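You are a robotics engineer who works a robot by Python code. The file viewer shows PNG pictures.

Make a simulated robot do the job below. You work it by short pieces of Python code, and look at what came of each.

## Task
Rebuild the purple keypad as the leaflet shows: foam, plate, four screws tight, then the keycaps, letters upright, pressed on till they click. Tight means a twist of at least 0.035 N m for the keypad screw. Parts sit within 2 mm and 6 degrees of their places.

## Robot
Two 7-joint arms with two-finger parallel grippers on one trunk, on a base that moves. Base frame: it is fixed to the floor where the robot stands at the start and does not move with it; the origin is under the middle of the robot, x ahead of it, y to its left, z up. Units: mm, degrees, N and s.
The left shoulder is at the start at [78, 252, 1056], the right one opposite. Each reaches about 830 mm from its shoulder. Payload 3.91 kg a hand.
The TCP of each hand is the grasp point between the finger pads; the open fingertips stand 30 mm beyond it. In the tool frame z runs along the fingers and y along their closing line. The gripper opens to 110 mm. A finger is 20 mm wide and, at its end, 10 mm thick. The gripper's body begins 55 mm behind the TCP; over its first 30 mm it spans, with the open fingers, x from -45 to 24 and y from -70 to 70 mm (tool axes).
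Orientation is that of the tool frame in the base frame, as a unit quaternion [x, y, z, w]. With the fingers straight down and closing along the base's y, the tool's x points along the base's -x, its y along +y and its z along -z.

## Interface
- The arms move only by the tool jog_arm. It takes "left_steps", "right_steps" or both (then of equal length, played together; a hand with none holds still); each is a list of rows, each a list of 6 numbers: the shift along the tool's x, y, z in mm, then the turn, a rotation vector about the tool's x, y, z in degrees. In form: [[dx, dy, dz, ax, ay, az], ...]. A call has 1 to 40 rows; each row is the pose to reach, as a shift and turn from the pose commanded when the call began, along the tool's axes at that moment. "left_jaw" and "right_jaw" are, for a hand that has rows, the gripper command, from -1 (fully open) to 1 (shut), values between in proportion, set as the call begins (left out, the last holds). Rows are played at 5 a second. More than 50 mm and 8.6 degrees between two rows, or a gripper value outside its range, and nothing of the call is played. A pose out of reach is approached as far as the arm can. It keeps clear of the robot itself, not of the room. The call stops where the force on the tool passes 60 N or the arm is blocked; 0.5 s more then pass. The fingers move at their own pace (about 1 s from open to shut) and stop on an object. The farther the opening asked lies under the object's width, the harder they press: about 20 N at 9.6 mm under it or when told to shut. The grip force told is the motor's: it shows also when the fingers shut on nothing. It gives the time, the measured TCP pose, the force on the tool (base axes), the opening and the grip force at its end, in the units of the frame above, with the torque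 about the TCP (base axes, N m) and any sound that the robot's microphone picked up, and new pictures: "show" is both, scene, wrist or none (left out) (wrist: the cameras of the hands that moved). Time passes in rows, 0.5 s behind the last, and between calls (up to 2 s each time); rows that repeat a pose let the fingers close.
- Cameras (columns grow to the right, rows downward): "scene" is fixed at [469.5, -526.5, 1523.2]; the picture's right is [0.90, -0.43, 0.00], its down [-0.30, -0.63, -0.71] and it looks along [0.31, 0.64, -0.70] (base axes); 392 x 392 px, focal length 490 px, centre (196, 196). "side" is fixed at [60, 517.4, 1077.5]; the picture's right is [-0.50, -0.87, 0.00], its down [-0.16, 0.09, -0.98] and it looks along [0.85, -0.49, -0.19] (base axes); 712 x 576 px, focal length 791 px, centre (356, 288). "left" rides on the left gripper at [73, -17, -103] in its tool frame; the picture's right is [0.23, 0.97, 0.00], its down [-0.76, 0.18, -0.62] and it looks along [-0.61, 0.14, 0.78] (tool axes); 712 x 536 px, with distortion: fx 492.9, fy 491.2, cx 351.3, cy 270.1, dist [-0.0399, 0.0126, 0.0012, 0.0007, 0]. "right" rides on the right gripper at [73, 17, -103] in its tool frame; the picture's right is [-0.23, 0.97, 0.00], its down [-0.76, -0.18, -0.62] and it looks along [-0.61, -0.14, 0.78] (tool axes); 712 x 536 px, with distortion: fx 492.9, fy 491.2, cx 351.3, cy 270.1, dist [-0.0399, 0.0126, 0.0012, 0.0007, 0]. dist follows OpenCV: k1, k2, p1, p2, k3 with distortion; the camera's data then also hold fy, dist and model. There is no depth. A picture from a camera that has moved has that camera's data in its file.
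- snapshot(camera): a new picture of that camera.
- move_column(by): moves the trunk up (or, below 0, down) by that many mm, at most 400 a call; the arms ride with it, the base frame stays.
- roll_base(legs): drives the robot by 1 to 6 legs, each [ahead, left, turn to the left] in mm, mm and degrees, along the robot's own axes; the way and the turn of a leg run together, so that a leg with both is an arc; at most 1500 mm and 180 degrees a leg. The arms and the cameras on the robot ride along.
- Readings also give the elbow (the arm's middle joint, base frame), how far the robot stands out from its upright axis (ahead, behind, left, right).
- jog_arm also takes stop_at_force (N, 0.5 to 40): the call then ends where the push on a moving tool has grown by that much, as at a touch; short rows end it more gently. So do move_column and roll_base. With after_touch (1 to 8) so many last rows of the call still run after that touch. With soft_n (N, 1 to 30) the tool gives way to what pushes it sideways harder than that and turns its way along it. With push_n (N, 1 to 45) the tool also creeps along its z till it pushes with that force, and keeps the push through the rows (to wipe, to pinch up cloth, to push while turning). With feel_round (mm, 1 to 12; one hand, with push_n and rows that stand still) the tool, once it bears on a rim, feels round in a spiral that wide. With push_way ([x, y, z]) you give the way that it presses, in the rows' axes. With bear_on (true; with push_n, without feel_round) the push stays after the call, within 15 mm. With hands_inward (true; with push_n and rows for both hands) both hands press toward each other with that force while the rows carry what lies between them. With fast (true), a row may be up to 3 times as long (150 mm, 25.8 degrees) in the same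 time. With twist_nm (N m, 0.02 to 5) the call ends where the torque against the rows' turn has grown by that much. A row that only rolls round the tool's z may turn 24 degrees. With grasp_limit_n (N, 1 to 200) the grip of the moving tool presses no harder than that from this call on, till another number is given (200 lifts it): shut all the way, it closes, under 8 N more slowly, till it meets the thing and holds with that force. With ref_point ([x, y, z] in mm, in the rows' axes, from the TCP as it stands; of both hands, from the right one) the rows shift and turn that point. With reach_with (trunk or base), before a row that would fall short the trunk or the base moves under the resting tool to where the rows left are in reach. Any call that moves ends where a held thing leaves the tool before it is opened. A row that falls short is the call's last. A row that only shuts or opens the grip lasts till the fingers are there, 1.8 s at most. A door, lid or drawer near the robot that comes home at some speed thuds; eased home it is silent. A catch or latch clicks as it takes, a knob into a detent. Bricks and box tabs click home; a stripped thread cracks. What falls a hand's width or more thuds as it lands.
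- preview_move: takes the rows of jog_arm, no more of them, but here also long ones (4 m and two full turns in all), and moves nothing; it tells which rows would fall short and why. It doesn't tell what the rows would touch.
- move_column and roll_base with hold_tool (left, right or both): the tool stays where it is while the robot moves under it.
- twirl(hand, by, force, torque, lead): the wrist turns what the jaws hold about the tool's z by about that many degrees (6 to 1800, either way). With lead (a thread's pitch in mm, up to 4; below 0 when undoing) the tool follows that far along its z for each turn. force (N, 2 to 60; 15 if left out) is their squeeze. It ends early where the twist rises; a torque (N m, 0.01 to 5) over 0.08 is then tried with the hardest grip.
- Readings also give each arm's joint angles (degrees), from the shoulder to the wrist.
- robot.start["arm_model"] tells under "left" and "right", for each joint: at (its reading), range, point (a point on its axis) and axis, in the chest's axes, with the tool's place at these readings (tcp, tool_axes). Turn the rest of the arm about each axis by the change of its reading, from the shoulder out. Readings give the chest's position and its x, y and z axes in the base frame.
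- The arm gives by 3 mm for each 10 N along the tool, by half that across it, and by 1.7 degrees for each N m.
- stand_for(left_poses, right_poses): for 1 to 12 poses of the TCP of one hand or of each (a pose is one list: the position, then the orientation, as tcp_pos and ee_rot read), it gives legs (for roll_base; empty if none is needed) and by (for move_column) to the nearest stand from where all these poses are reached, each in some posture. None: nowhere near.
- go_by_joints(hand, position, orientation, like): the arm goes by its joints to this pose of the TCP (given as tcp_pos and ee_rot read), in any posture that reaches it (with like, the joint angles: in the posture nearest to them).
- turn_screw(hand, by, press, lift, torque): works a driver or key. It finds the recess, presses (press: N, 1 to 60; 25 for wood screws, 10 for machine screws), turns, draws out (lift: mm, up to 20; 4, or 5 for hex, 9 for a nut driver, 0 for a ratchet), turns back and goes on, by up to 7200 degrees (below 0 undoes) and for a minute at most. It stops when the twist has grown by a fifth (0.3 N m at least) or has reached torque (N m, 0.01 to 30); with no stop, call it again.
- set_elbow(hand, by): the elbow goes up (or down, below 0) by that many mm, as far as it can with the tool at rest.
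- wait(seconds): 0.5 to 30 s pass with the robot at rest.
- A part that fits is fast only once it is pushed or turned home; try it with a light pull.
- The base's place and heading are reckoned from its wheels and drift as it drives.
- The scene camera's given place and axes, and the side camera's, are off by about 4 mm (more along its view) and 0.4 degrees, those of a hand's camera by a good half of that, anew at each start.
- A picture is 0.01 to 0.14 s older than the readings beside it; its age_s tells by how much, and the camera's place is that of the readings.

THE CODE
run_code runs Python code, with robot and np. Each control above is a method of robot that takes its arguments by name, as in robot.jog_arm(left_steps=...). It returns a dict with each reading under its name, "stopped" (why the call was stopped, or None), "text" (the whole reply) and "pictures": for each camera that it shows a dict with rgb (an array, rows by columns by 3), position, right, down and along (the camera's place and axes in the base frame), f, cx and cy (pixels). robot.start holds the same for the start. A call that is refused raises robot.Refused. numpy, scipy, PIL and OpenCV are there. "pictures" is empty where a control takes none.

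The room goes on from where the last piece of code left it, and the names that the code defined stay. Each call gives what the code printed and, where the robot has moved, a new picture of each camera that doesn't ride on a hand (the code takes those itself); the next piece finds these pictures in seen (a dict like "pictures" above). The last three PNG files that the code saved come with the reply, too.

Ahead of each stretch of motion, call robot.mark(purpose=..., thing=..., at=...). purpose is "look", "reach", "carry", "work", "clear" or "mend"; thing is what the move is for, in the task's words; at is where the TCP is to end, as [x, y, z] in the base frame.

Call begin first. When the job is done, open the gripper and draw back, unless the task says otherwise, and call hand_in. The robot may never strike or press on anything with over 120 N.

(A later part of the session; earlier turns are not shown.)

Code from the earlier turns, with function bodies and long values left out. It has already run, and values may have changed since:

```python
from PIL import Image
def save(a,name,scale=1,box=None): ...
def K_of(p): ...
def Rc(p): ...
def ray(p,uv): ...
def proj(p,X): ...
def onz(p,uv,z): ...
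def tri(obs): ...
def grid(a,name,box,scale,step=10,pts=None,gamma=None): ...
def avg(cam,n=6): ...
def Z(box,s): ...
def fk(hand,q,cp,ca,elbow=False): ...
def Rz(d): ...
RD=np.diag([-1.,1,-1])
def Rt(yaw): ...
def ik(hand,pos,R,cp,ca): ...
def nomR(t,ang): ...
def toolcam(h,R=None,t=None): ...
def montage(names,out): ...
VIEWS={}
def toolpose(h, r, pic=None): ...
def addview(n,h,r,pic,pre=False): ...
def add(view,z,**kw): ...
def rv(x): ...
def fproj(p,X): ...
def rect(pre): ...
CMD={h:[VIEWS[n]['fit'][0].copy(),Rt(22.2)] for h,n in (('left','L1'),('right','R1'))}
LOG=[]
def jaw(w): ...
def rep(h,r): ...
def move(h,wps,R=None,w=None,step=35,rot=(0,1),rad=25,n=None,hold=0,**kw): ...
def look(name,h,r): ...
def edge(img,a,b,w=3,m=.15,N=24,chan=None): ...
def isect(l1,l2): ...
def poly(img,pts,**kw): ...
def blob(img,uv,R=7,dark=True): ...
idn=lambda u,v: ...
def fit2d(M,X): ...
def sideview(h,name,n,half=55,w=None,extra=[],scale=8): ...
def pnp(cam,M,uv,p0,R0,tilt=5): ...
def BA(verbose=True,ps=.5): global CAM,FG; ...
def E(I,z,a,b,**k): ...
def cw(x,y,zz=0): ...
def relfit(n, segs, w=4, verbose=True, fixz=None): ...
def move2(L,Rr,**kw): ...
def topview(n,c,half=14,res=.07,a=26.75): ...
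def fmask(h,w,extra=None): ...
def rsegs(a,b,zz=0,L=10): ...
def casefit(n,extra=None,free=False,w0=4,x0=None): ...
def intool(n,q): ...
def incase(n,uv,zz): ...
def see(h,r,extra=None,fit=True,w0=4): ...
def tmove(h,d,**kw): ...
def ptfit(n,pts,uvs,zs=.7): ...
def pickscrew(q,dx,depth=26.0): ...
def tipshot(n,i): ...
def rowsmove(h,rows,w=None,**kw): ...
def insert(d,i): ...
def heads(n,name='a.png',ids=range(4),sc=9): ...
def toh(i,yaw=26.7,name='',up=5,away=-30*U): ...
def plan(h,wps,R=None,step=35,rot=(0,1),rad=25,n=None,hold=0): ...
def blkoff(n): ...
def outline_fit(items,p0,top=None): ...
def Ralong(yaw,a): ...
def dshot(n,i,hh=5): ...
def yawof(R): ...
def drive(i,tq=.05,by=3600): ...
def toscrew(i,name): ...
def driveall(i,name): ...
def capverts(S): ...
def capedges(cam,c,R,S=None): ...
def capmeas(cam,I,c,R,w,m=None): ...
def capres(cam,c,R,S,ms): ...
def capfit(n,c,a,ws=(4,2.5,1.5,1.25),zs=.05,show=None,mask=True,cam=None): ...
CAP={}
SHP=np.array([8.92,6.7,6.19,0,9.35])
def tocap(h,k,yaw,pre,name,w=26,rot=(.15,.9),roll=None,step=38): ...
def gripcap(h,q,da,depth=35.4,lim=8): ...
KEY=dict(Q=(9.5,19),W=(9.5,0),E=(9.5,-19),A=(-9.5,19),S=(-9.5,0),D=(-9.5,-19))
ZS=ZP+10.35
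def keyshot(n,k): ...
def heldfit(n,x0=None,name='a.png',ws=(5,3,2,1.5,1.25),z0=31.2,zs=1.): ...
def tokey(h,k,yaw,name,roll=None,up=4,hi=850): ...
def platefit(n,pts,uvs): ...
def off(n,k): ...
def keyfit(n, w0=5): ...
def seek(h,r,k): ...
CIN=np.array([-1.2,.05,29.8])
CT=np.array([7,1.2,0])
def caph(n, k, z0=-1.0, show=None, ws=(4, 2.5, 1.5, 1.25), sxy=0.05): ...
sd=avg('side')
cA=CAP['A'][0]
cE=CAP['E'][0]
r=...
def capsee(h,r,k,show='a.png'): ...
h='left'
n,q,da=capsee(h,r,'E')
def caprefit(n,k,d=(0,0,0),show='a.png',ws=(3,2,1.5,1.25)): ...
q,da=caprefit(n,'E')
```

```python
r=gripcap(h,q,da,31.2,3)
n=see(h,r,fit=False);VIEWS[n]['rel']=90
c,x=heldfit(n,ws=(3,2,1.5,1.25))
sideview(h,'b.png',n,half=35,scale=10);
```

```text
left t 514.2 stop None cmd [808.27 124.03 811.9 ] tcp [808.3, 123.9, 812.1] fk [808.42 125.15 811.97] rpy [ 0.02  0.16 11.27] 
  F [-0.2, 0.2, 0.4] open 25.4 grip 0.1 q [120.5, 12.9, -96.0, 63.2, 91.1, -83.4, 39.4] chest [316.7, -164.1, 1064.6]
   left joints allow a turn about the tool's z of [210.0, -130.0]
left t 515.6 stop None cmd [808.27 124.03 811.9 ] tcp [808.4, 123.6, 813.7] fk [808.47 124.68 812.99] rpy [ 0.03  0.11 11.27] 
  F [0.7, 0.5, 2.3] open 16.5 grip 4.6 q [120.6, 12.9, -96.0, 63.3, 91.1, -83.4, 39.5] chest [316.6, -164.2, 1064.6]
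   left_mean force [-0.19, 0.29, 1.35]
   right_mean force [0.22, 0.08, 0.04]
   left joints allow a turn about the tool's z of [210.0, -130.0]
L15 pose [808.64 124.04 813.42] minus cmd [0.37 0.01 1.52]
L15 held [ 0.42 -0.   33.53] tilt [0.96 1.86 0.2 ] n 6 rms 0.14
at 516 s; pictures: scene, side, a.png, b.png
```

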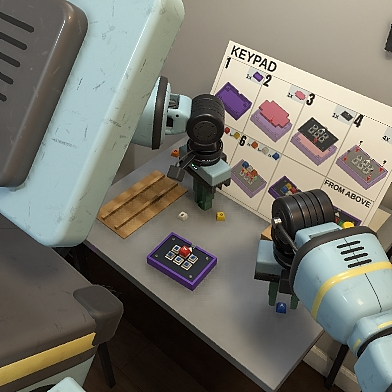

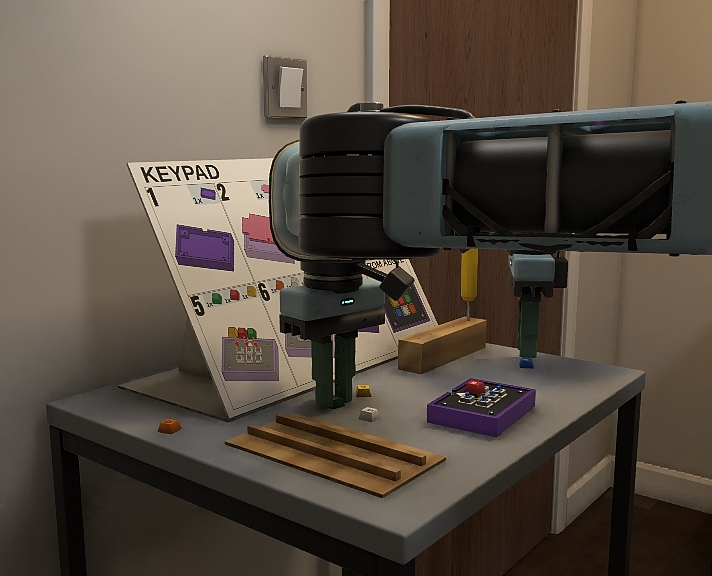

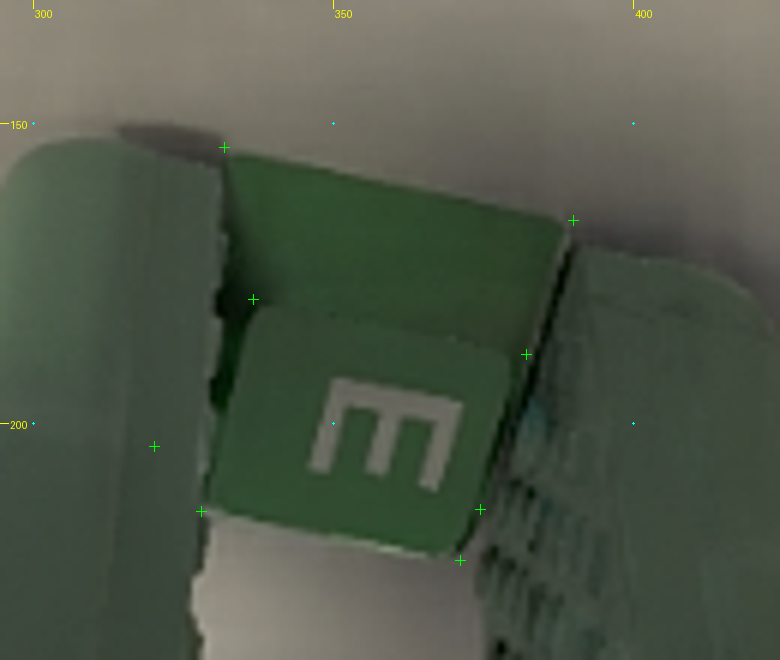

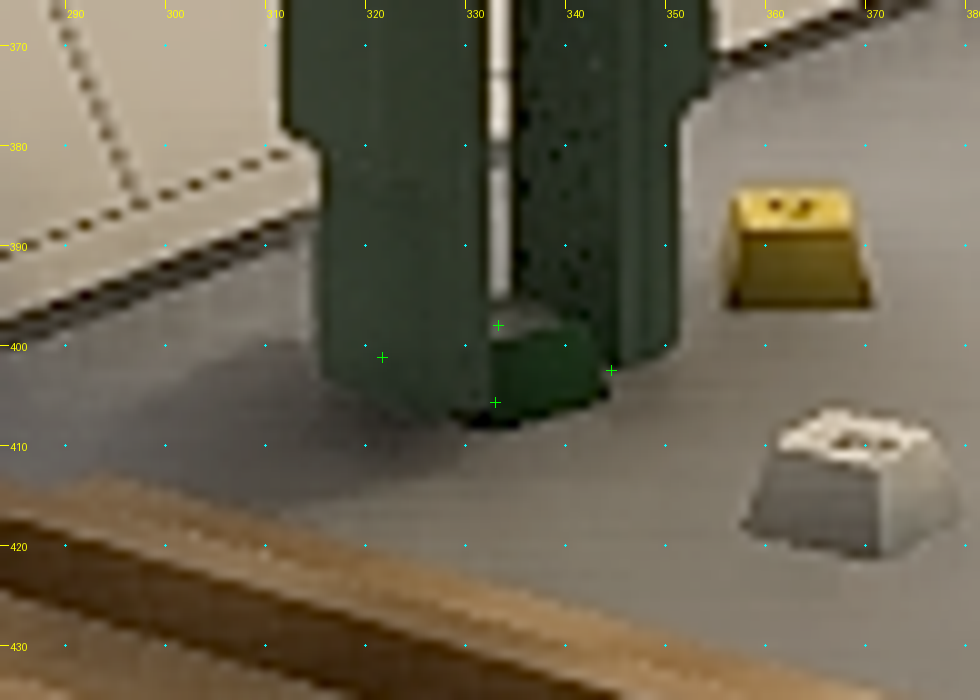

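```python
r=rowsmove(h,[[0,0,1.3],[0,0,2.6],[0,0,2.6],[0,0,2.6]])
n=see(h,r,fit=False);VIEWS[n]['rel']=90
c,x=heldfit(n,ws=(3,2,1.5,1.25))
sideview(h,'b.png',n,half=35,scale=10);
```

```text
left t 516.5 stop None cmd [808.27 124.03 809.3 ] tcp [807.8, 124.5, 809.7] fk [808.81 125.39 809.24] rpy [ 0.02  0.15 11.26] 
  F [0.6, 0.0, 2.5] open 17.3 grip 4.0 q [120.2, 12.8, -96.0, 62.9, 90.9, -83.2, 39.2] chest [316.6, -164.2, 1064.6]
   left_mean force [0.72, 0.3, 2.86]
   right_mean force [0.23, -0.2, -0.3]
   left joints allow a turn about the tool's z of [210.0, -130.0]
L16 pose [808.67 125.16 809.58] minus cmd [0.4  1.13 0.28]
L16 held [ 0.97  0.01 31.1 ] tilt [1.24 2.07 0.41] n 7 rms 0.08
at 517 s; pictures: scene, side, a.png, b.png
```

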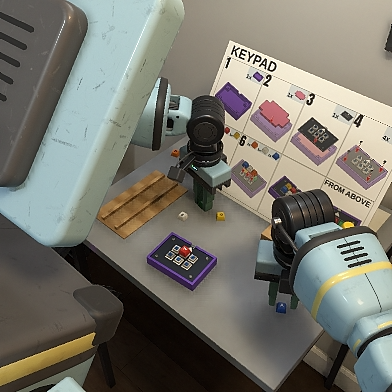

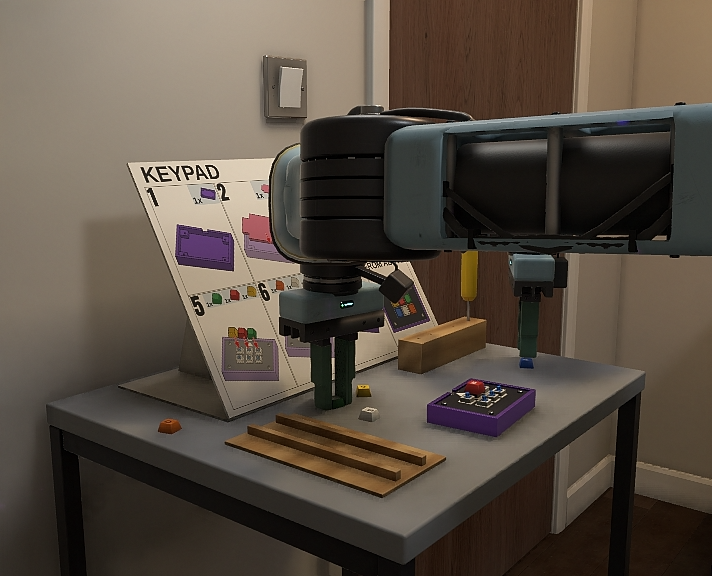

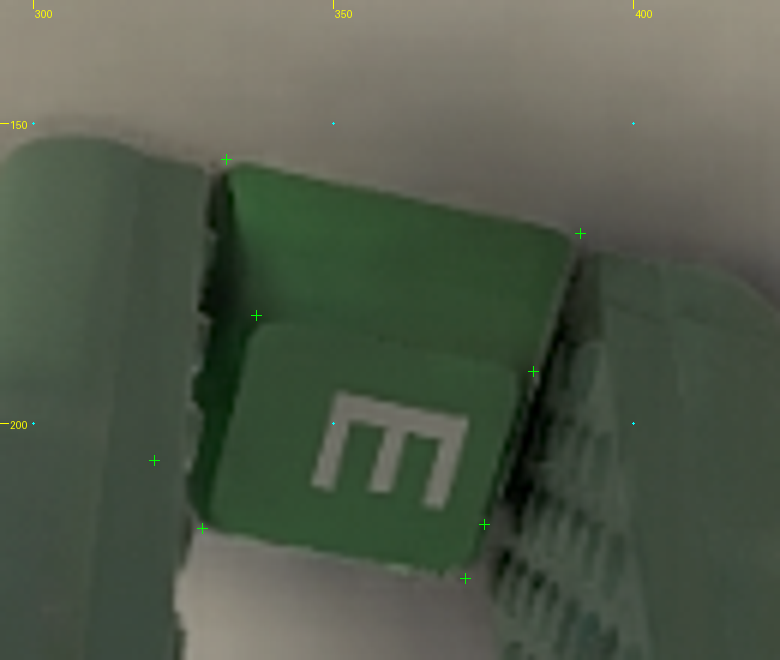

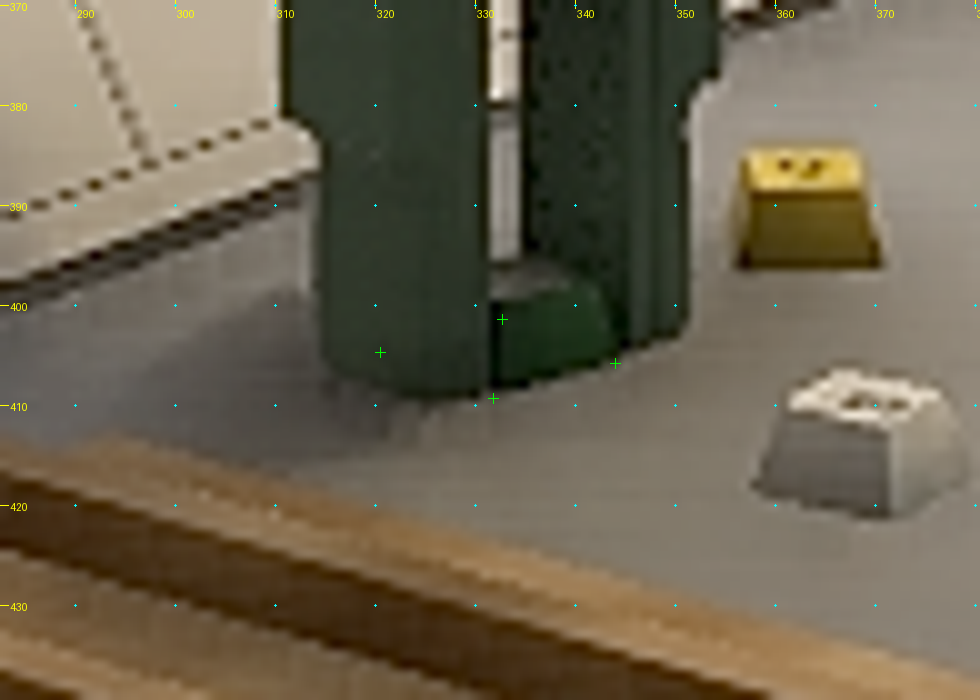

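```python
robot.mark(purpose='carry',thing='green E keycap',at=list(cw(*KEY['E'],ZS+32)))
r=rowsmove(h,[[0,0,-3],[0,0,-8]])
n=see(h,r,fit=False);VIEWS[n]['rel']=90
c,x=heldfit(n,ws=(3,2,1.5,1.25))
sideview(h,'b.png',n,half=35,scale=10);
```

```text
left t 518.4 stop stopped in row 2 (left hand): the held thing left the tool; the commanded pose is now the measured one cmd [808.44 124.77 819.15] tcp [808.3, 124.2, 818.6] fk [808.59 125.34 819.69] rpy [-0.09 -0.   11.23] 
  F [0.7, 0.5, -0.4] open 0.0 grip 1.3 q [121.0, 13.2, -95.4, 63.7, 91.1, -84.0, 39.5] chest [316.7, -164.2, 1064.6]
   left joints allow a turn about the tool's z of [210.0, -130.0]
   stopped in row 2 (left hand) the held thing left the tool; the commanded pose is now the measured one
L17 pose [808.6  124.66 819.42] minus cmd [ 0.16 -0.11  0.28]
numpy/_core/fromnumeric.py:3860: RuntimeWarning: Mean of empty slice.
  return _methods._mean(a, axis=axis, dtype=dtype,
numpy/_core/_methods.py:144: RuntimeWarning: invalid value encountered in scalar divide
  ret = ret.dtype.type(ret / rcount)
L17 held [ 0.   0.  31.2] tilt [0. 0. 0.] n 0 rms nan
at 518 s; pictures: scene, side, a.png, b.png
```

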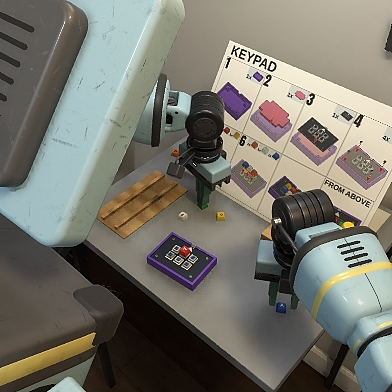

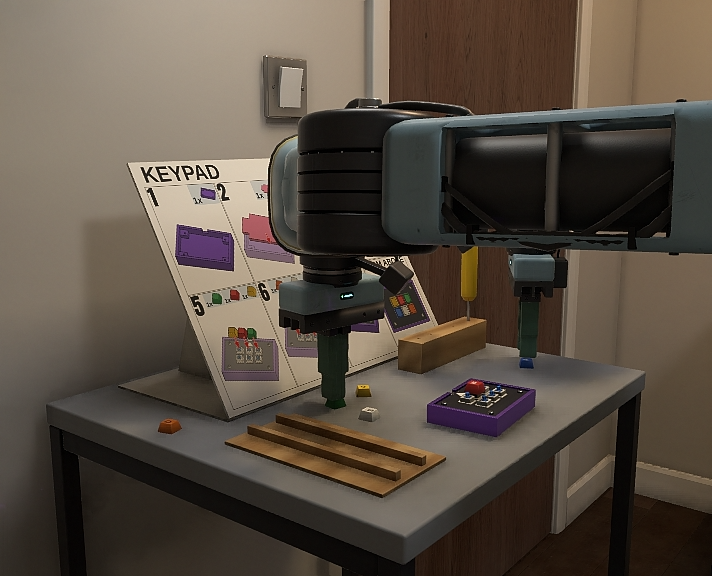

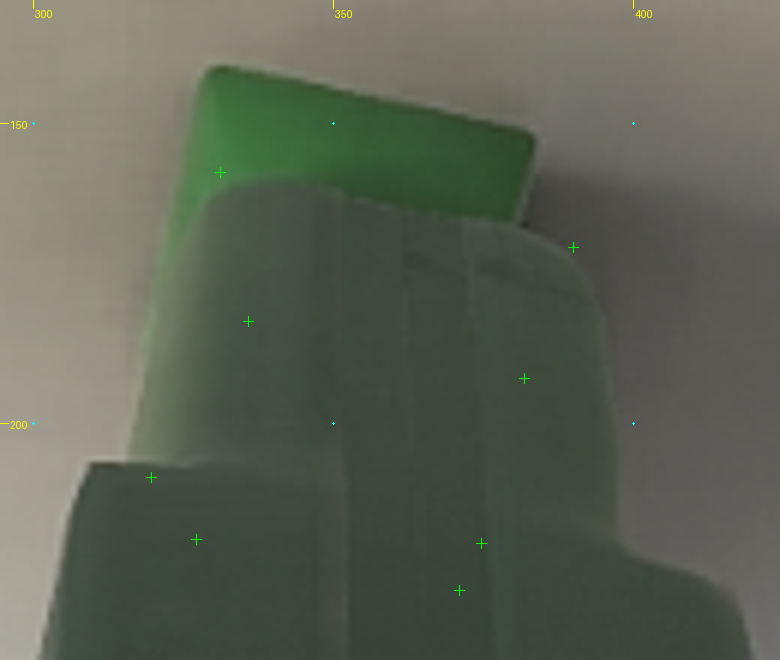

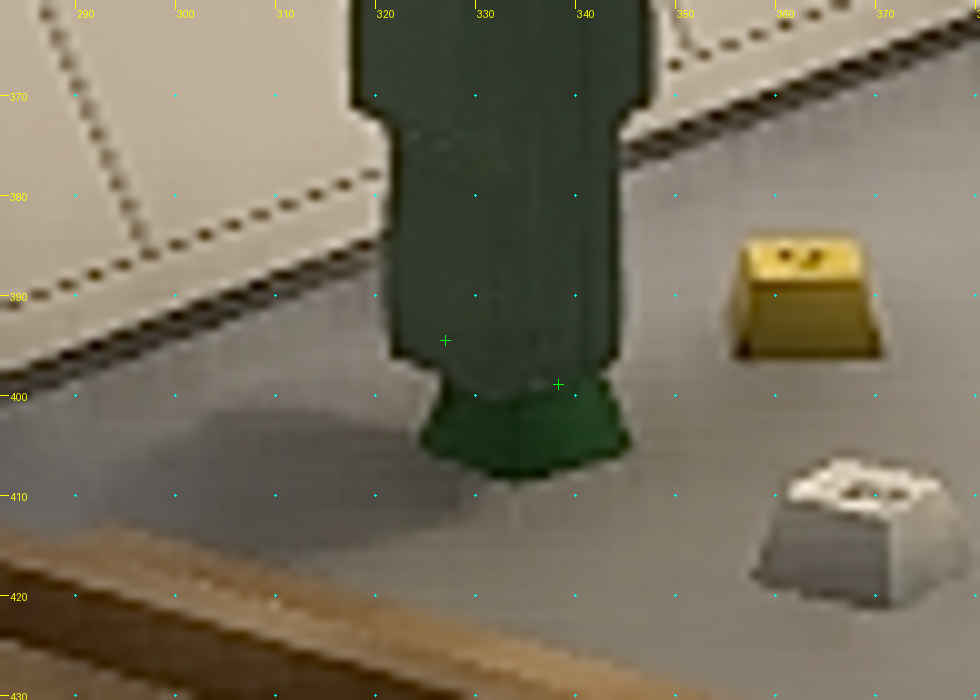

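```python
for hh,p,R,rr in LOG[-32:]:
    print(hh,rr['time'] if 'time' in rr else '',np.round(p,1),'tcp',np.round(toolpose(hh,rr)[0],1),'F',rr[hh+'_force'],rr.get(hh+'_mean force'),'open',rr[hh+'_opening'],'grip',rr[hh+'_grasp_force'],rr['stopped'],rr.get('heard'))
print(r['text'])
print([ (k,VIEWS[k]['r'][VIEWS[k]['h']+'_opening'],np.round(VIEWS[k]['p'],1)) for k in list(VIEWS)[-24:]])
```

```text
right  [698. -48. 911.] tcp [699.1 -47.7 911.3] F [0.6, 0.5, -0.2] None open 21.0 grip 19.4 None None
right  [ 931.5 -151.8  929.2] tcp [ 931.  -151.1  928.7] F [0.2, -0.5, -0.6] [0.04, -0.42, -0.35] open 20.3 grip 19.8 None None
right  [ 931.  -152.7  887.6] tcp [ 930.9 -152.   888.1] F [-0.5, -0.3, 1.1] None open 20.3 grip 20.3 None None
right  [ 931.  -152.7  887.6] tcp [ 931.6 -151.3  887. ] F [0.6, -0.1, -0.2] [0.02, -0.33, 0.82] open 40.3 grip 0.0 None None
right  [738.5 -86.6 827.7] tcp [738.3 -86.4 827.2] F [0.3, 0.7, -0.3] [0.3, -0.05, -0.09] open 36.3 grip 0.1 None None
right  [739.4 -85.9 816.1] tcp [739.3 -84.8 816.3] F [0.2, -0.3, -0.4] None open 26.2 grip 0.0 None None
right  [739.4 -85.9 816.1] tcp [738.8 -84.8 817.4] F [-0.1, -0.4, 3.9] [-0.06, 0.08, 1.38] open 13.8 grip 7.4 None None
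right  [738.5 -82.2 849.6] tcp [738.5 -82.2 849.6] F [-0.7, -0.3, -0.7] None open 0.0 grip 11.5 stopped in row 3 (right hand): the held thing left the tool; the commanded pose is now the measured one None
right  [740.2 -86.7 826.7] tcp [739.8 -87.3 825.4] F [0.2, -0.4, 0.2] None open 25.7 grip 0.2 None None
right  [740.6 -85.1 811.9] tcp [741.1 -84.9 811.7] F [0.0, -0.3, 0.6] None open 25.7 grip 0.0 None None
right  [740.6 -85.1 811.9] tcp [741.6 -85.1 811.7] F [0.0, 0.3, -0.2] [0.03, -0.27, -0.1] open 17.1 grip 4.0 None None
right  [740.6 -85.1 816.9] tcp [742.  -85.3 817.3] F [0.5, 0.2, 0.7] None open 17.1 grip 4.5 None None
right  [711.3   7.2 843.6] tcp [711.2   7.8 842.3] F [-0.3, -0.5, -0.2] [0.23, -0.12, -0.11] open 17.1 grip 4.1 None None
right  [711.6   6.6 841.3] tcp [711.9   6.5 839.9] F [1.0, -0.4, 0.1] None open 17.1 grip 3.9 None None
right  [711.5   7.3 837.8] tcp [712.3   7.2 838.4] F [1.4, -2.6, -0.3] [0.65, -2.65, 0.54] open 17.1 grip 4.2 None None
right  [711.    7.2 839.5] tcp [712.4   6.3 839.9] F [1.6, -1.0, 0.6] None open 17.1 grip 3.6 None None
right  [711.6   6.1 840.8] tcp [711.2   6.9 841.1] F [0.0, 0.4, -1.2] [-0.07, 0.3, -0.3] open 17.1 grip 4.1 None None
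right  [711.7   6.5 839. ] tcp [712.    5.3 838.6] F [0.1, -0.8, 0.4] None open 17.1 grip 4.3 None None
right  [711.    7.5 839. ] tcp [711.9   5.5 838.4] F [0.3, -1.8, 0.4] None open 17.2 grip 3.6 None None
right  [711.4   7.2 841. ] tcp [711.8   7.5 840.4] F [0.1, -0.4, -0.8] [0.28, -0.39, -0.15] open 17.3 grip 4.9 None None
right  [711.4   7.2 841. ] tcp [712.    7.5 841. ] F [0.2, -0.4, 0.3] [-0.14, 0.06, 0.36] open 21.8 grip 0.1 None click, click
right  [710.6   4.7 853.4] tcp [711.2   4.2 853.2] F [0.5, -0.4, -1.1] None open 21.8 grip 0.0 None None
right  [710.1   5.7 853.4] tcp [711.    5.5 853.5] F [-0.3, 0.0, 0.4] None open 0.3 grip 0.2 None None
right  [710.1   5.7 843.9] tcp [710.2   5.5 844.1] F [-0.6, 0.6, -0.1] [-0.31, -0.28, 0.35] open 0.3 grip 0.1 None click
right  [710.1   5.7 834.9] tcp [710.3   5.2 840.7] F [0.2, -1.2, 12.4] [-0.15, -1.48, 12.72] open 0.3 grip 0.1 None snap
right  [710.1   5.7 864.9] tcp [710.1   4.2 863.4] F [0.4, -0.6, 0.2] None open 0.3 grip 0.1 None None
left  [807.3 123.8 827.7] tcp [806.5 123.6 827.6] F [0.1, 0.2, -0.5] [0.44, -0.03, -0.04] open 25.4 grip 0.0 None None
right  [ 820.6 -163.8  827.7] tcp [ 821.5 -163.8  827.3] F [0.2, 0.1, 0.2] [-0.17, 0.02, 0.12] open 26.1 grip 0.1 None None
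left  [808.3 124.  811.9] tcp [808.4 124.5 812. ] F [-0.2, 0.2, 0.4] None open 25.4 grip 0.1 None None
left  [808.3 124.  811.9] tcp [808.4 124.1 813.3] F [0.7, 0.5, 2.3] [-0.19, 0.29, 1.35] open 16.5 grip 4.6 None None
left  [808.3 124.  809.3] tcp [808.3 124.9 809.5] F [0.6, 0.0, 2.5] [0.72, 0.3, 2.86] open 17.3 grip 4.0 None None
left  [808.4 124.8 819.1] tcp [808.4 124.8 819.1] F [0.7, 0.5, -0.4] None open 0.0 grip 1.3 stopped in row 2 (left hand): the held thing left the tool; the commanded pose is now the measured one None
time_s: 518.4
left_tcp_pos: [808.3, 124.2, 818.6]
left_ee_rot: [-0.098, 0.995, -0.001, 0.0]
left_force: [0.7, 0.5, -0.4]
left_torque: [0.0, -0.01, 0.01]
left_opening: 0.0
left_grasp_force: 1.3
left_joint angles: [121.0, 13.2, -95.4, 63.7, 91.1, -84.0, 39.5]
left_elbow: [525.1, 244.5, 1042.8]
right_tcp_pos: [821.4, -163.8, 827.4]
right_ee_rot: [0.892, 0.452, -0.001, 0.0]
right_force: [1.0, 0.7, 0.2]
right_torque: [0.0, -0.03, 0.02]
right_opening: 26.1
right_grasp_force: 0.1
right_joint angles: [114.6, 39.8, -85.3, 100.3, -96.3, 90.7, 28.8]
right_elbow: [750.2, -464.1, 1018.1]
left joints allow a turn about the tool's z of: [210.0, -130.0]
trunk travel left (down, up): [-316.0, 198.0]
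robot x, y, heading: [260.7, -187.2, 22.1]
stands out: [678.0, 313.0, 371.0, 510.0]
chest position: [316.7, -164.2, 1064.6]
chest axes: [[0.7787, 0.3183, -0.5407], [-0.3783, 0.9257, 0.0], [0.5005, 0.2046, 0.8412]]
stopped in row 2 (left hand): the held thing left the tool; the commanded pose is now the measured one
[('R48', 13.8, array([738.8, -85. , 816.7])), ('R49', 0.0, array([738.1, -82.1, 849. ])), ('R50', 25.7, array([739.7, -87.4, 825.3])), ('R51', 17.1, array([741.4, -85.1, 811.2])), ('R52', 17.1, array([741.7, -85.1, 816.5])), ('R53', 17.1, array([710.8,   7.8, 841.6])), ('R54', 17.1, array([711.2,   6.7, 839.3])), ('R55', 17.1, array([711.8,   6.9, 838.1])), ('R56', 17.1, array([712.1,   6.3, 839.8])), ('R57', 17.1, array([710.9,   7.1, 840.5])), ('R58', 17.1, array([712. ,   5.5, 838.4])), ('R59', 17.2, array([711.7,   5.4, 838. ])), ('R60', 17.3, array([711.3,   7.8, 840.5])), ('R61', 21.8, array([711.8,   7.3, 840.1])), ('R62', 21.8, array([711.8,   7.3, 840.1])), ('R63', 21.8, array([710.9,   4.5, 853.4])), ('R64', 0.3, array([709.8,   5.2, 843.8])), ('R65', 0.3, array([710. ,   5.1, 840.5])), ('R66', 0.3, array([709.8,   4.5, 862.9])), ('R67', 26.1, array([ 820.9, -163.7,  827.4])), ('L14', 25.4, array([806.6, 123.7, 827.8])), ('L15', 16.5, array([808.6, 124. , 813.4])), ('L16', 17.3, array([808.7, 125.2, 809.6])), ('L17', 0.0, array([808.6, 124.7, 819.4]))]
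at 518 s; pictures: none, as the robot has not moved
```

```python
ims=[]
for k in ['R48','R50','R51','R52','R53','R60']:
    a=(255*(VIEWS[k]['rgb']/255.)**.7).astype(np.uint8);ims.append(Image.fromarray(a).crop((305,125,415,235)).resize((550,550),Image.BICUBIC))
M=Image.new('RGB',(1650,1100))
for i,im in enumerate(ims):M.paste(im,(i%3*550,i//3*550))
M.save('c.png')
for k in ['R48','R51','R52','R53','R60']:
    heldfit(k,ws=(4,3,2,1.5,1.25),z0=36 if k=='R48' else 30.5)
```

```text
R48 held [-0.75  0.   37.13] tilt [-0.28  1.97 -0.2 ] n 5 rms 0.12
R51 held [-1.98  0.12 30.96] tilt [ 6.29 -0.82  0.26] n 8 rms 0.1
R52 held [-1.73 -0.   30.9 ] tilt [ 5.39  1.98 -0.25] n 6 rms 0.05
R53 held [-0.61  0.01 28.91] tilt [ 5.21  2.15 -0.25] n 6 rms 0.09
R60 held [-1.28  0.   29.83] tilt [ 5.59  1.37 -0.26] n 6 rms 0.06
at 518 s; pictures: c.png, a.png
```

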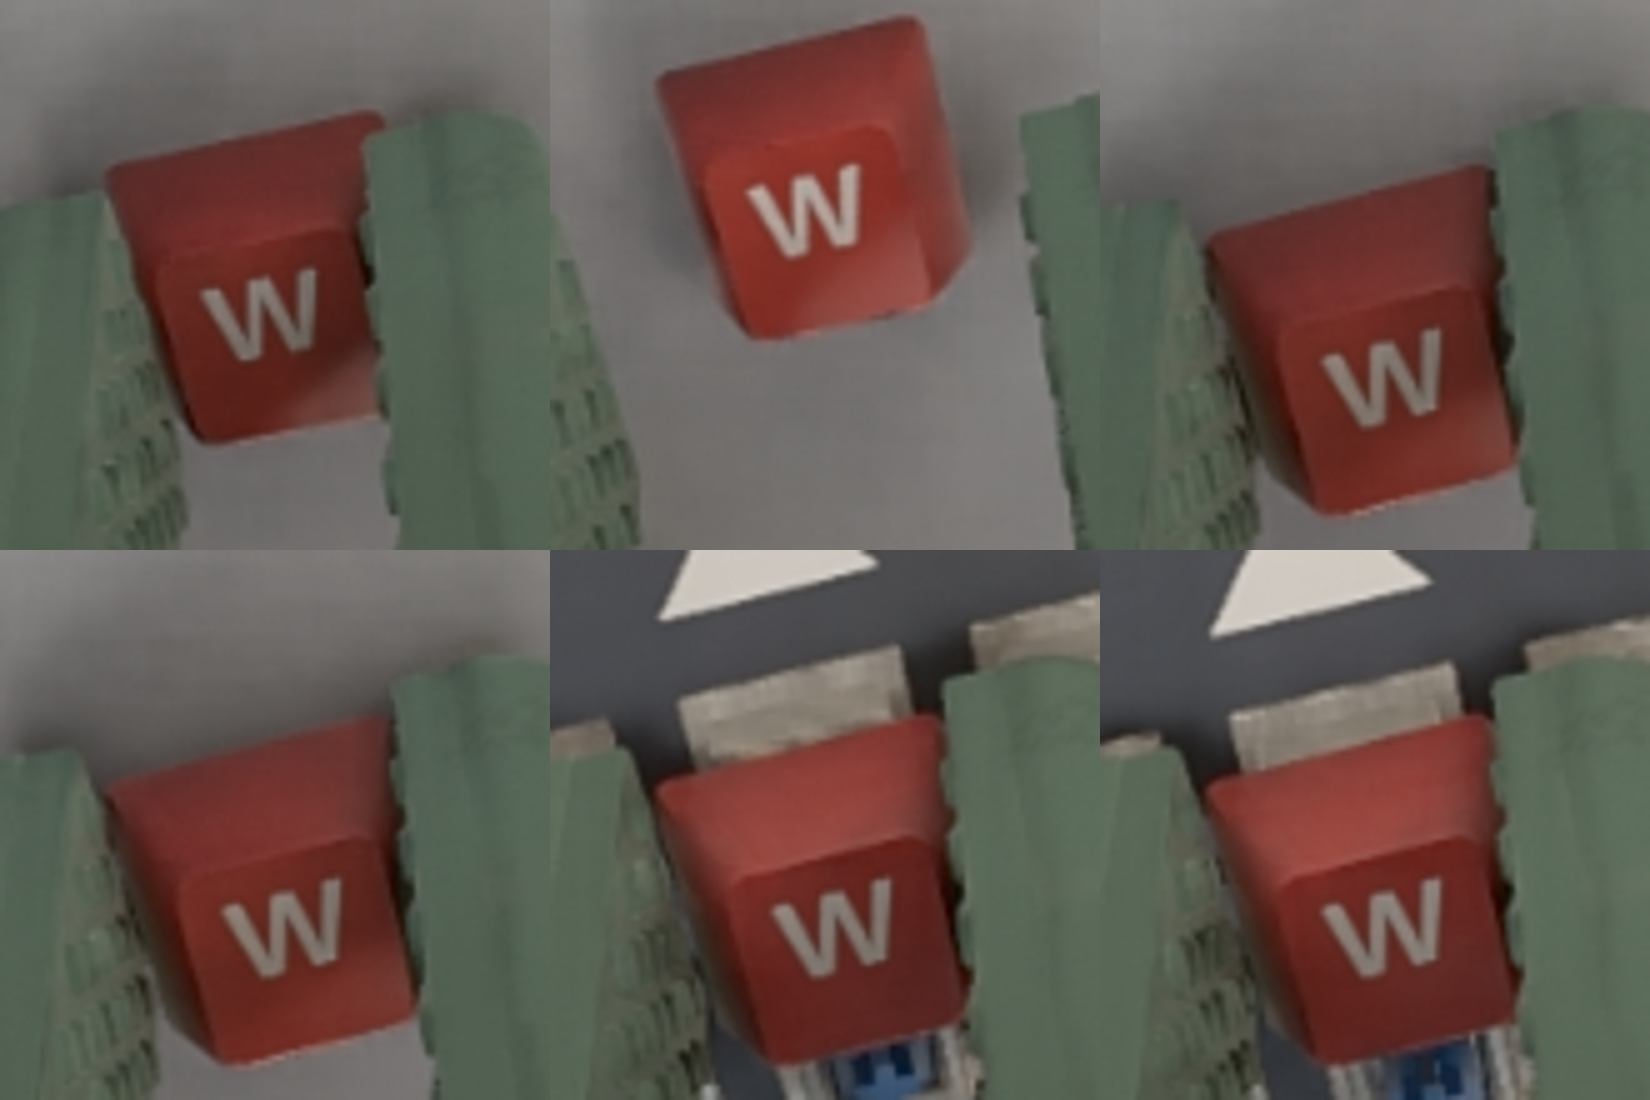

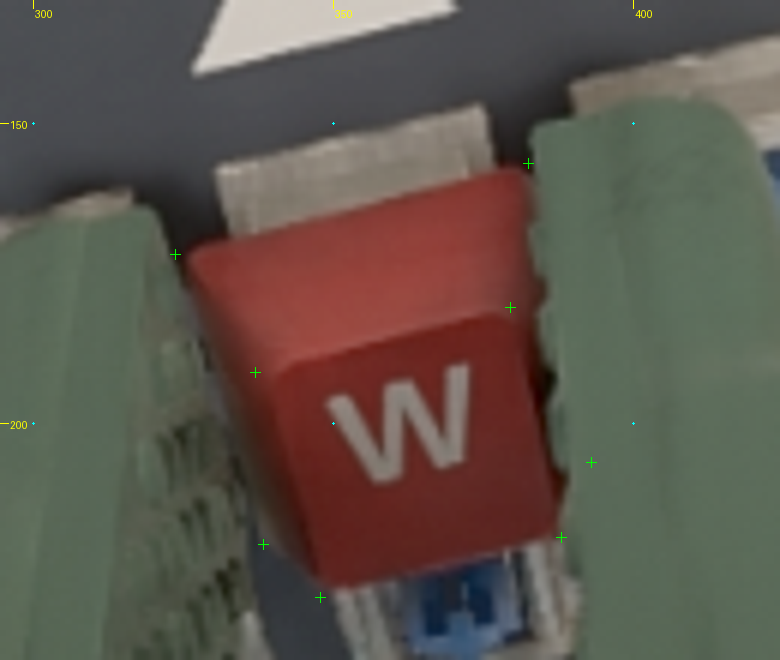

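```python
h='left';robot.mark(purpose='mend',thing='green E keycap: grip anew at its lower edge',at=[808.4,124.5,810])
r=rowsmove(h,[[0,0,-1.5]],w=24)
n=see(h,r,fit=False);q,da=caprefit(n,'E',(0,1,0))
```

```text
left t 518.9 stop None cmd [808.44 124.77 820.65] tcp [807.0, 124.7, 820.7] fk [808.13 124.39 820.18] rpy [-0.15  0.05 11.19] 
  F [-0.9, -0.5, -0.9] open 24.0 grip 0.1 q [121.0, 13.2, -95.3, 63.8, 91.2, -84.1, 39.5] chest [316.7, -164.2, 1064.6]
   left joints allow a turn about the tool's z of [210.0, -130.0]
L18 pose [808.   124.78 820.43] minus cmd [-0.44  0.01 -0.22]
L18 cap [806.43 122.98 780.7 ] 101.1 n 10 rms 0.27
cap in tool [ 1.85 -1.36 39.73] dyaw -0.10343447825528074
at 519 s; pictures: scene, side, a.png
```

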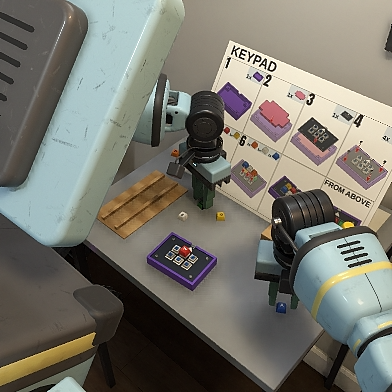

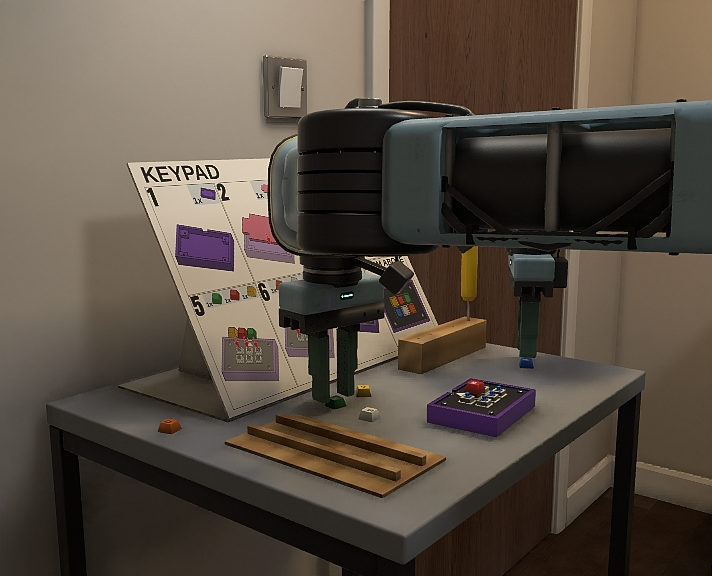

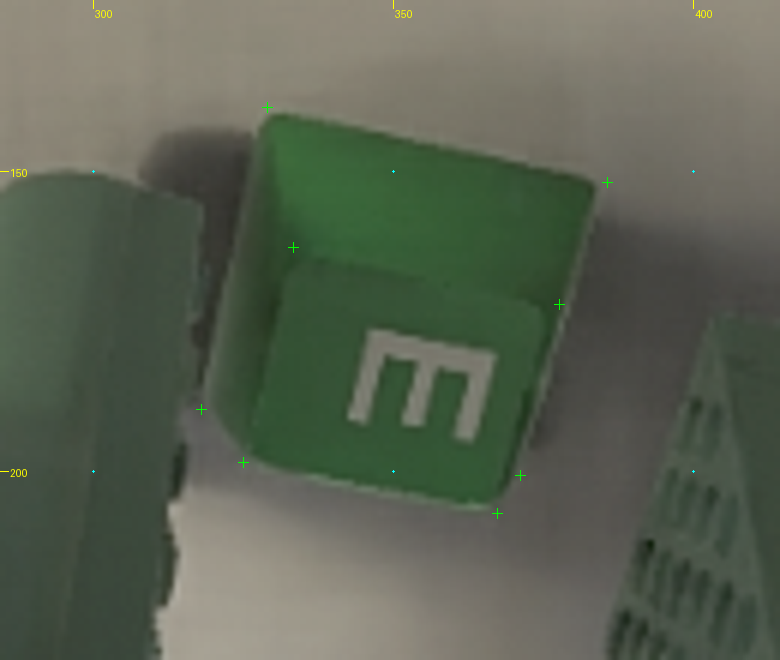

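```python
p0=CMD[h][0].copy()
r=rowsmove(h,[[1.1,-1.3,z] for z in (4,7.5,9.5,10.5,11.3,12.1,12.9,12.9,12.9)],stop_at_force=5)
n=see(h,r,fit=False);q,da=caprefit(n,'E',(0,-1,0))
sideview(h,'b.png',n,half=35,scale=10);print(r['left_torque'])
```

```text
left t 521.2 stop stopped in row 9 (left hand): the force on the tool changed by as much as was asked; the commanded pose now lies on the row's line, as far along as the tool got cmd [806.78 123.54 809.81] tcp [806.3, 123.0, 809.5] fk [807.26 124.08 810.12] rpy [-0.08  0.01 11.24] 
  F [-0.4, 0.5, 0.1] open 24.0 grip 0.0 q [120.0, 13.2, -95.4, 63.9, 90.3, -83.4, 39.8] chest [316.7, -164.2, 1064.6]
   left_mean force [-1.76, -1.35, 4.55]
   right_mean force [0.47, -0.21, -0.24]
   left joints allow a turn about the tool's z of [210.0, -130.0]
   stopped in row 9 (left hand) the force on the tool changed by as much as was asked; the commanded pose now lies on the row's line, as far along as the tool got
L19 pose [806.95 123.51 809.89] minus cmd [ 0.17 -0.03  0.08]
L19 cap [806.01 123.33 780.7 ] 101.0 n 10 rms 0.47
cap in tool [ 0.95  0.05 29.19] dyaw -0.26415693677103036
[-0.04, 0.03, 0.01]
at 521 s; pictures: scene, side, a.png, b.png
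```

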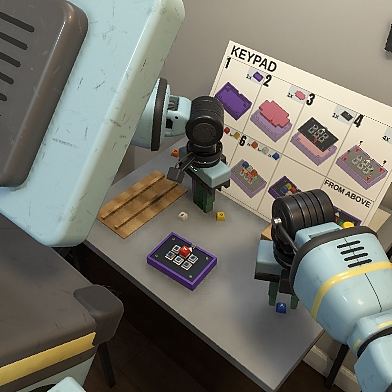

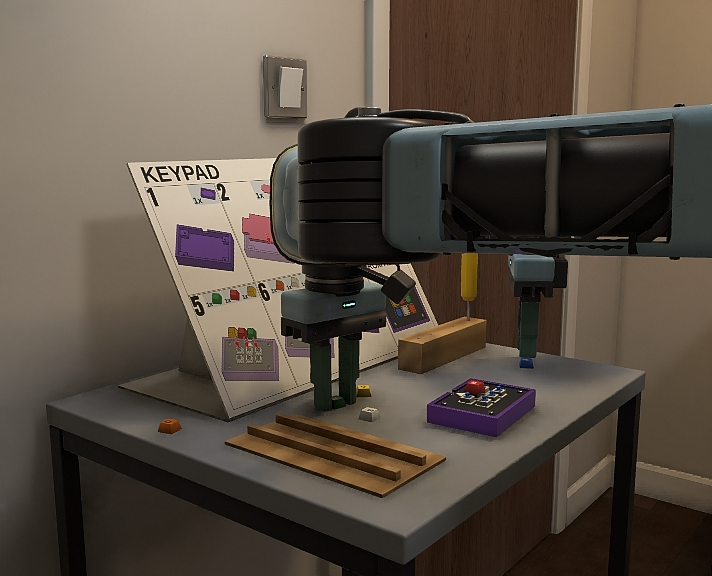

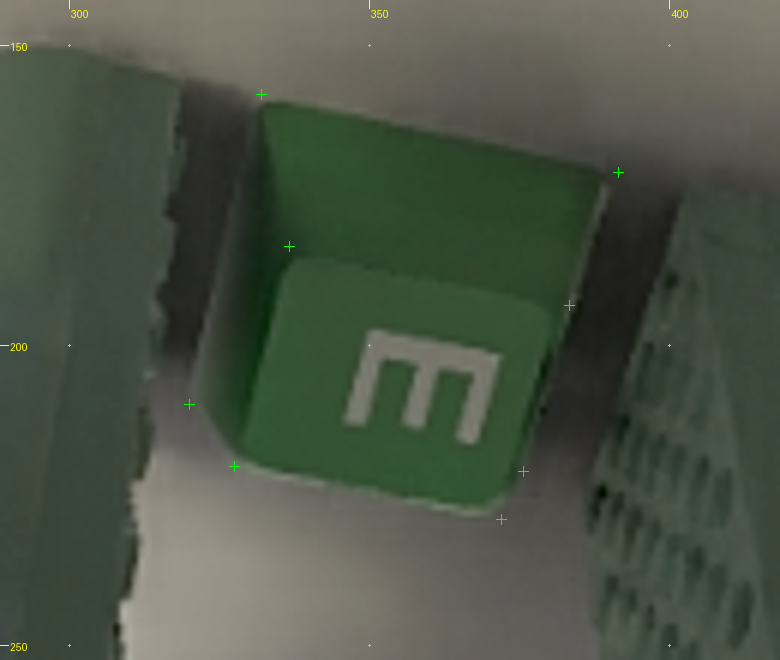

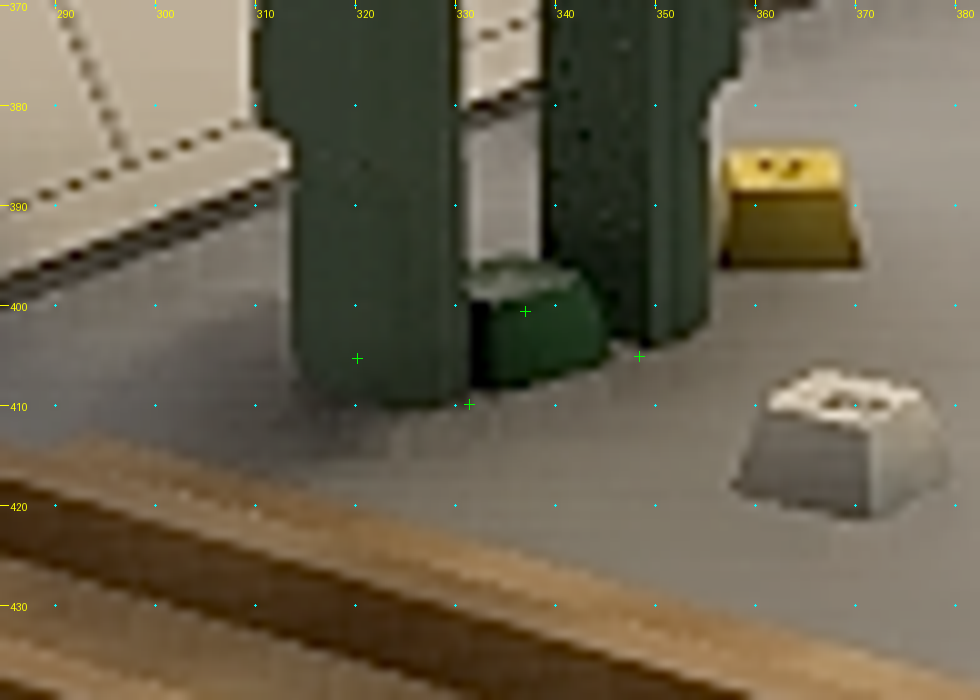

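```python
CMD[h][0]=p0+CMD[h][1]@[1.1,-1.3,10.85]
r=rowsmove(h,[[0,0,.9]])
r=rowsmove(h,[[0,0,0]],w=0,grasp_limit_n=3)
n=see(h,r,fit=False);VIEWS[n]['rel']=90
c,x=heldfit(n,ws=(3,2,1.5,1.25),z0=30.4)
sideview(h,'b.png',n,half=35,scale=10);
```

```text
left t 521.5 stop None cmd [807.62 123.28 808.9 ] tcp [806.3, 123.1, 809.5] fk [807.15 124.07 810.19] rpy [-0.08  0.01 11.24] 
  F [-1.6, 0.6, 1.5] open 24.0 grip 0.0 q [120.0, 13.2, -95.4, 63.9, 90.3, -83.4, 39.8] chest [316.6, -164.2, 1064.6]
   left joints allow a turn about the tool's z of [210.0, -130.0]
left t 522.9 stop None cmd [807.62 123.28 808.9 ] tcp [806.8, 122.8, 809.5] fk [807.62 123.23 809.28] rpy [ 0.01  0.01 11.23] 
  F [-1.6, 0.6, 2.3] open 17.3 grip 4.1 q [119.9, 13.0, -95.4, 63.7, 90.2, -83.4, 39.8] chest [316.6, -164.2, 1064.6]
   left_mean force [-0.51, 0.15, 2.47]
   right_mean force [0.08, 0.01, 0.02]
   left joints allow a turn about the tool's z of [210.0, -130.0]
L20 pose [807.4  123.08 809.59] minus cmd [-0.22 -0.2   0.69]
L20 held [ 0.79 -0.01 29.9 ] tilt [-10.01   2.14  -0.05] n 5 rms 0.11
at 523 s; pictures: scene, side, a.png, b.png
```

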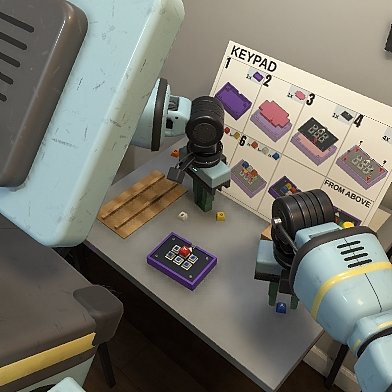

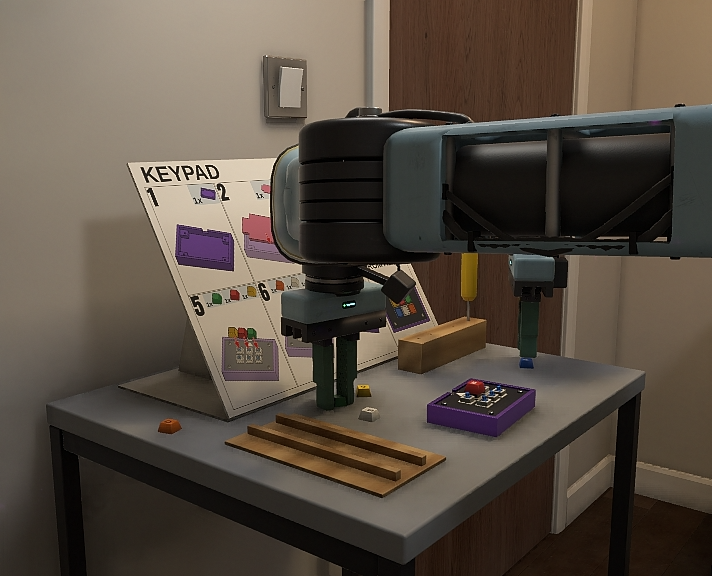

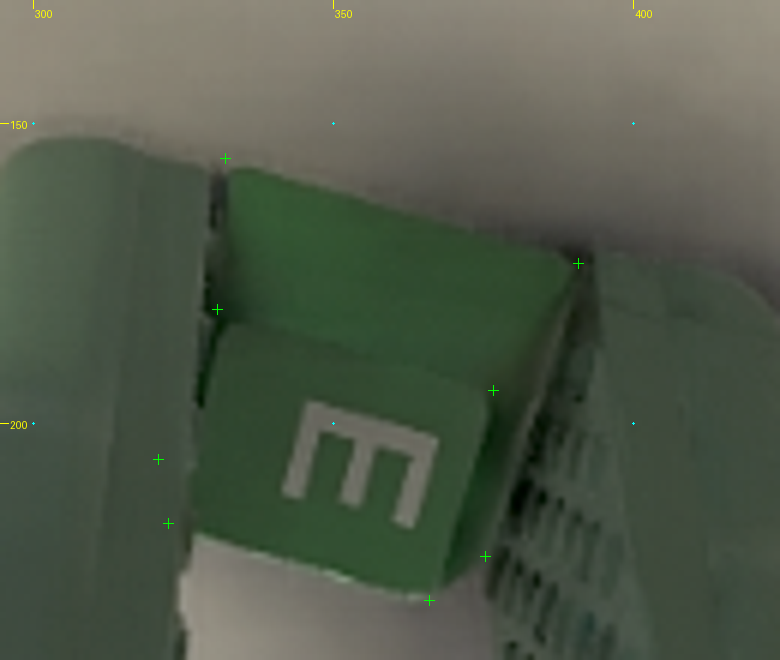

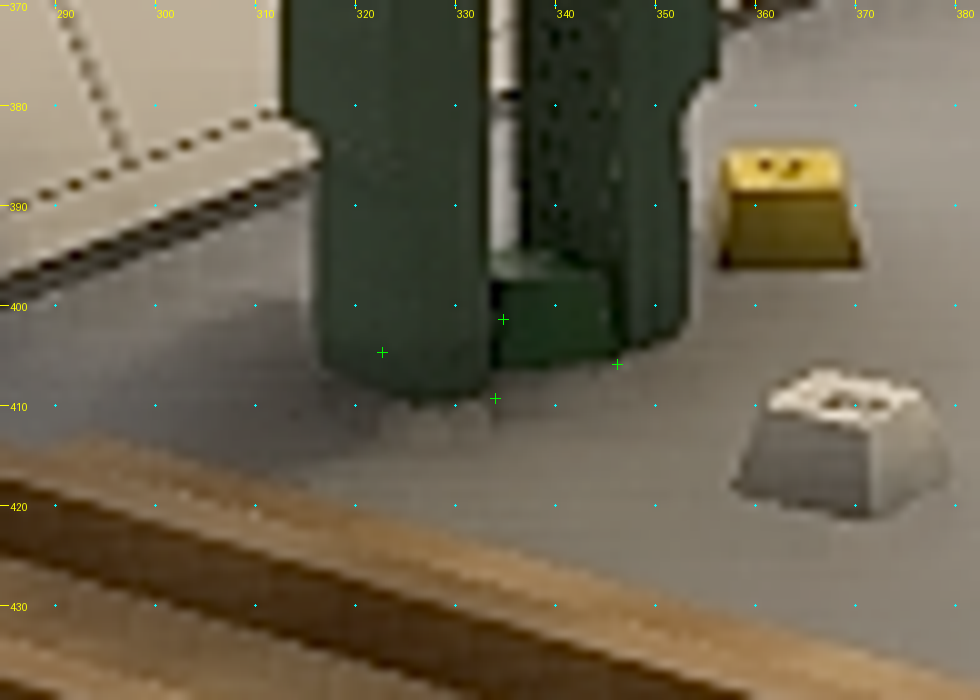

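```python
robot.mark(purpose='carry',thing='green E keycap',at=list(cw(*KEY['E'],ZS+32)))
r=rowsmove(h,[[0,0,-2.5],[0,0,-7]])
n=see(h,r,fit=False);VIEWS[n]['rel']=90
if r['left_opening']>10: c,x=heldfit(n,x0=x,ws=(3,2,1.5,1.25),z0=29.4)
sideview(h,'b.png',n,half=35,scale=10);
```

```text
left t 523.6 stop None cmd [807.62 123.28 815.9 ] tcp [807.7, 122.6, 815.4] fk [807.59 123.8  815.52] rpy [-0.   -0.03 11.3 ] 
  F [0.2, -0.6, 0.5] open 17.3 grip 3.6 q [120.4, 13.2, -95.1, 64.0, 90.4, -83.9, 40.0] chest [316.6, -164.2, 1064.6]
   left joints allow a turn about the tool's z of [210.0, -130.0]
L21 pose [807.63 123.16 815.48] minus cmd [ 0.01 -0.12 -0.41]
L21 held [ 1.18  0.   29.43] tilt [-10.49   2.02   0.24] n 5 rms 0.02
at 524 s; pictures: scene, side, a.png, b.png
```

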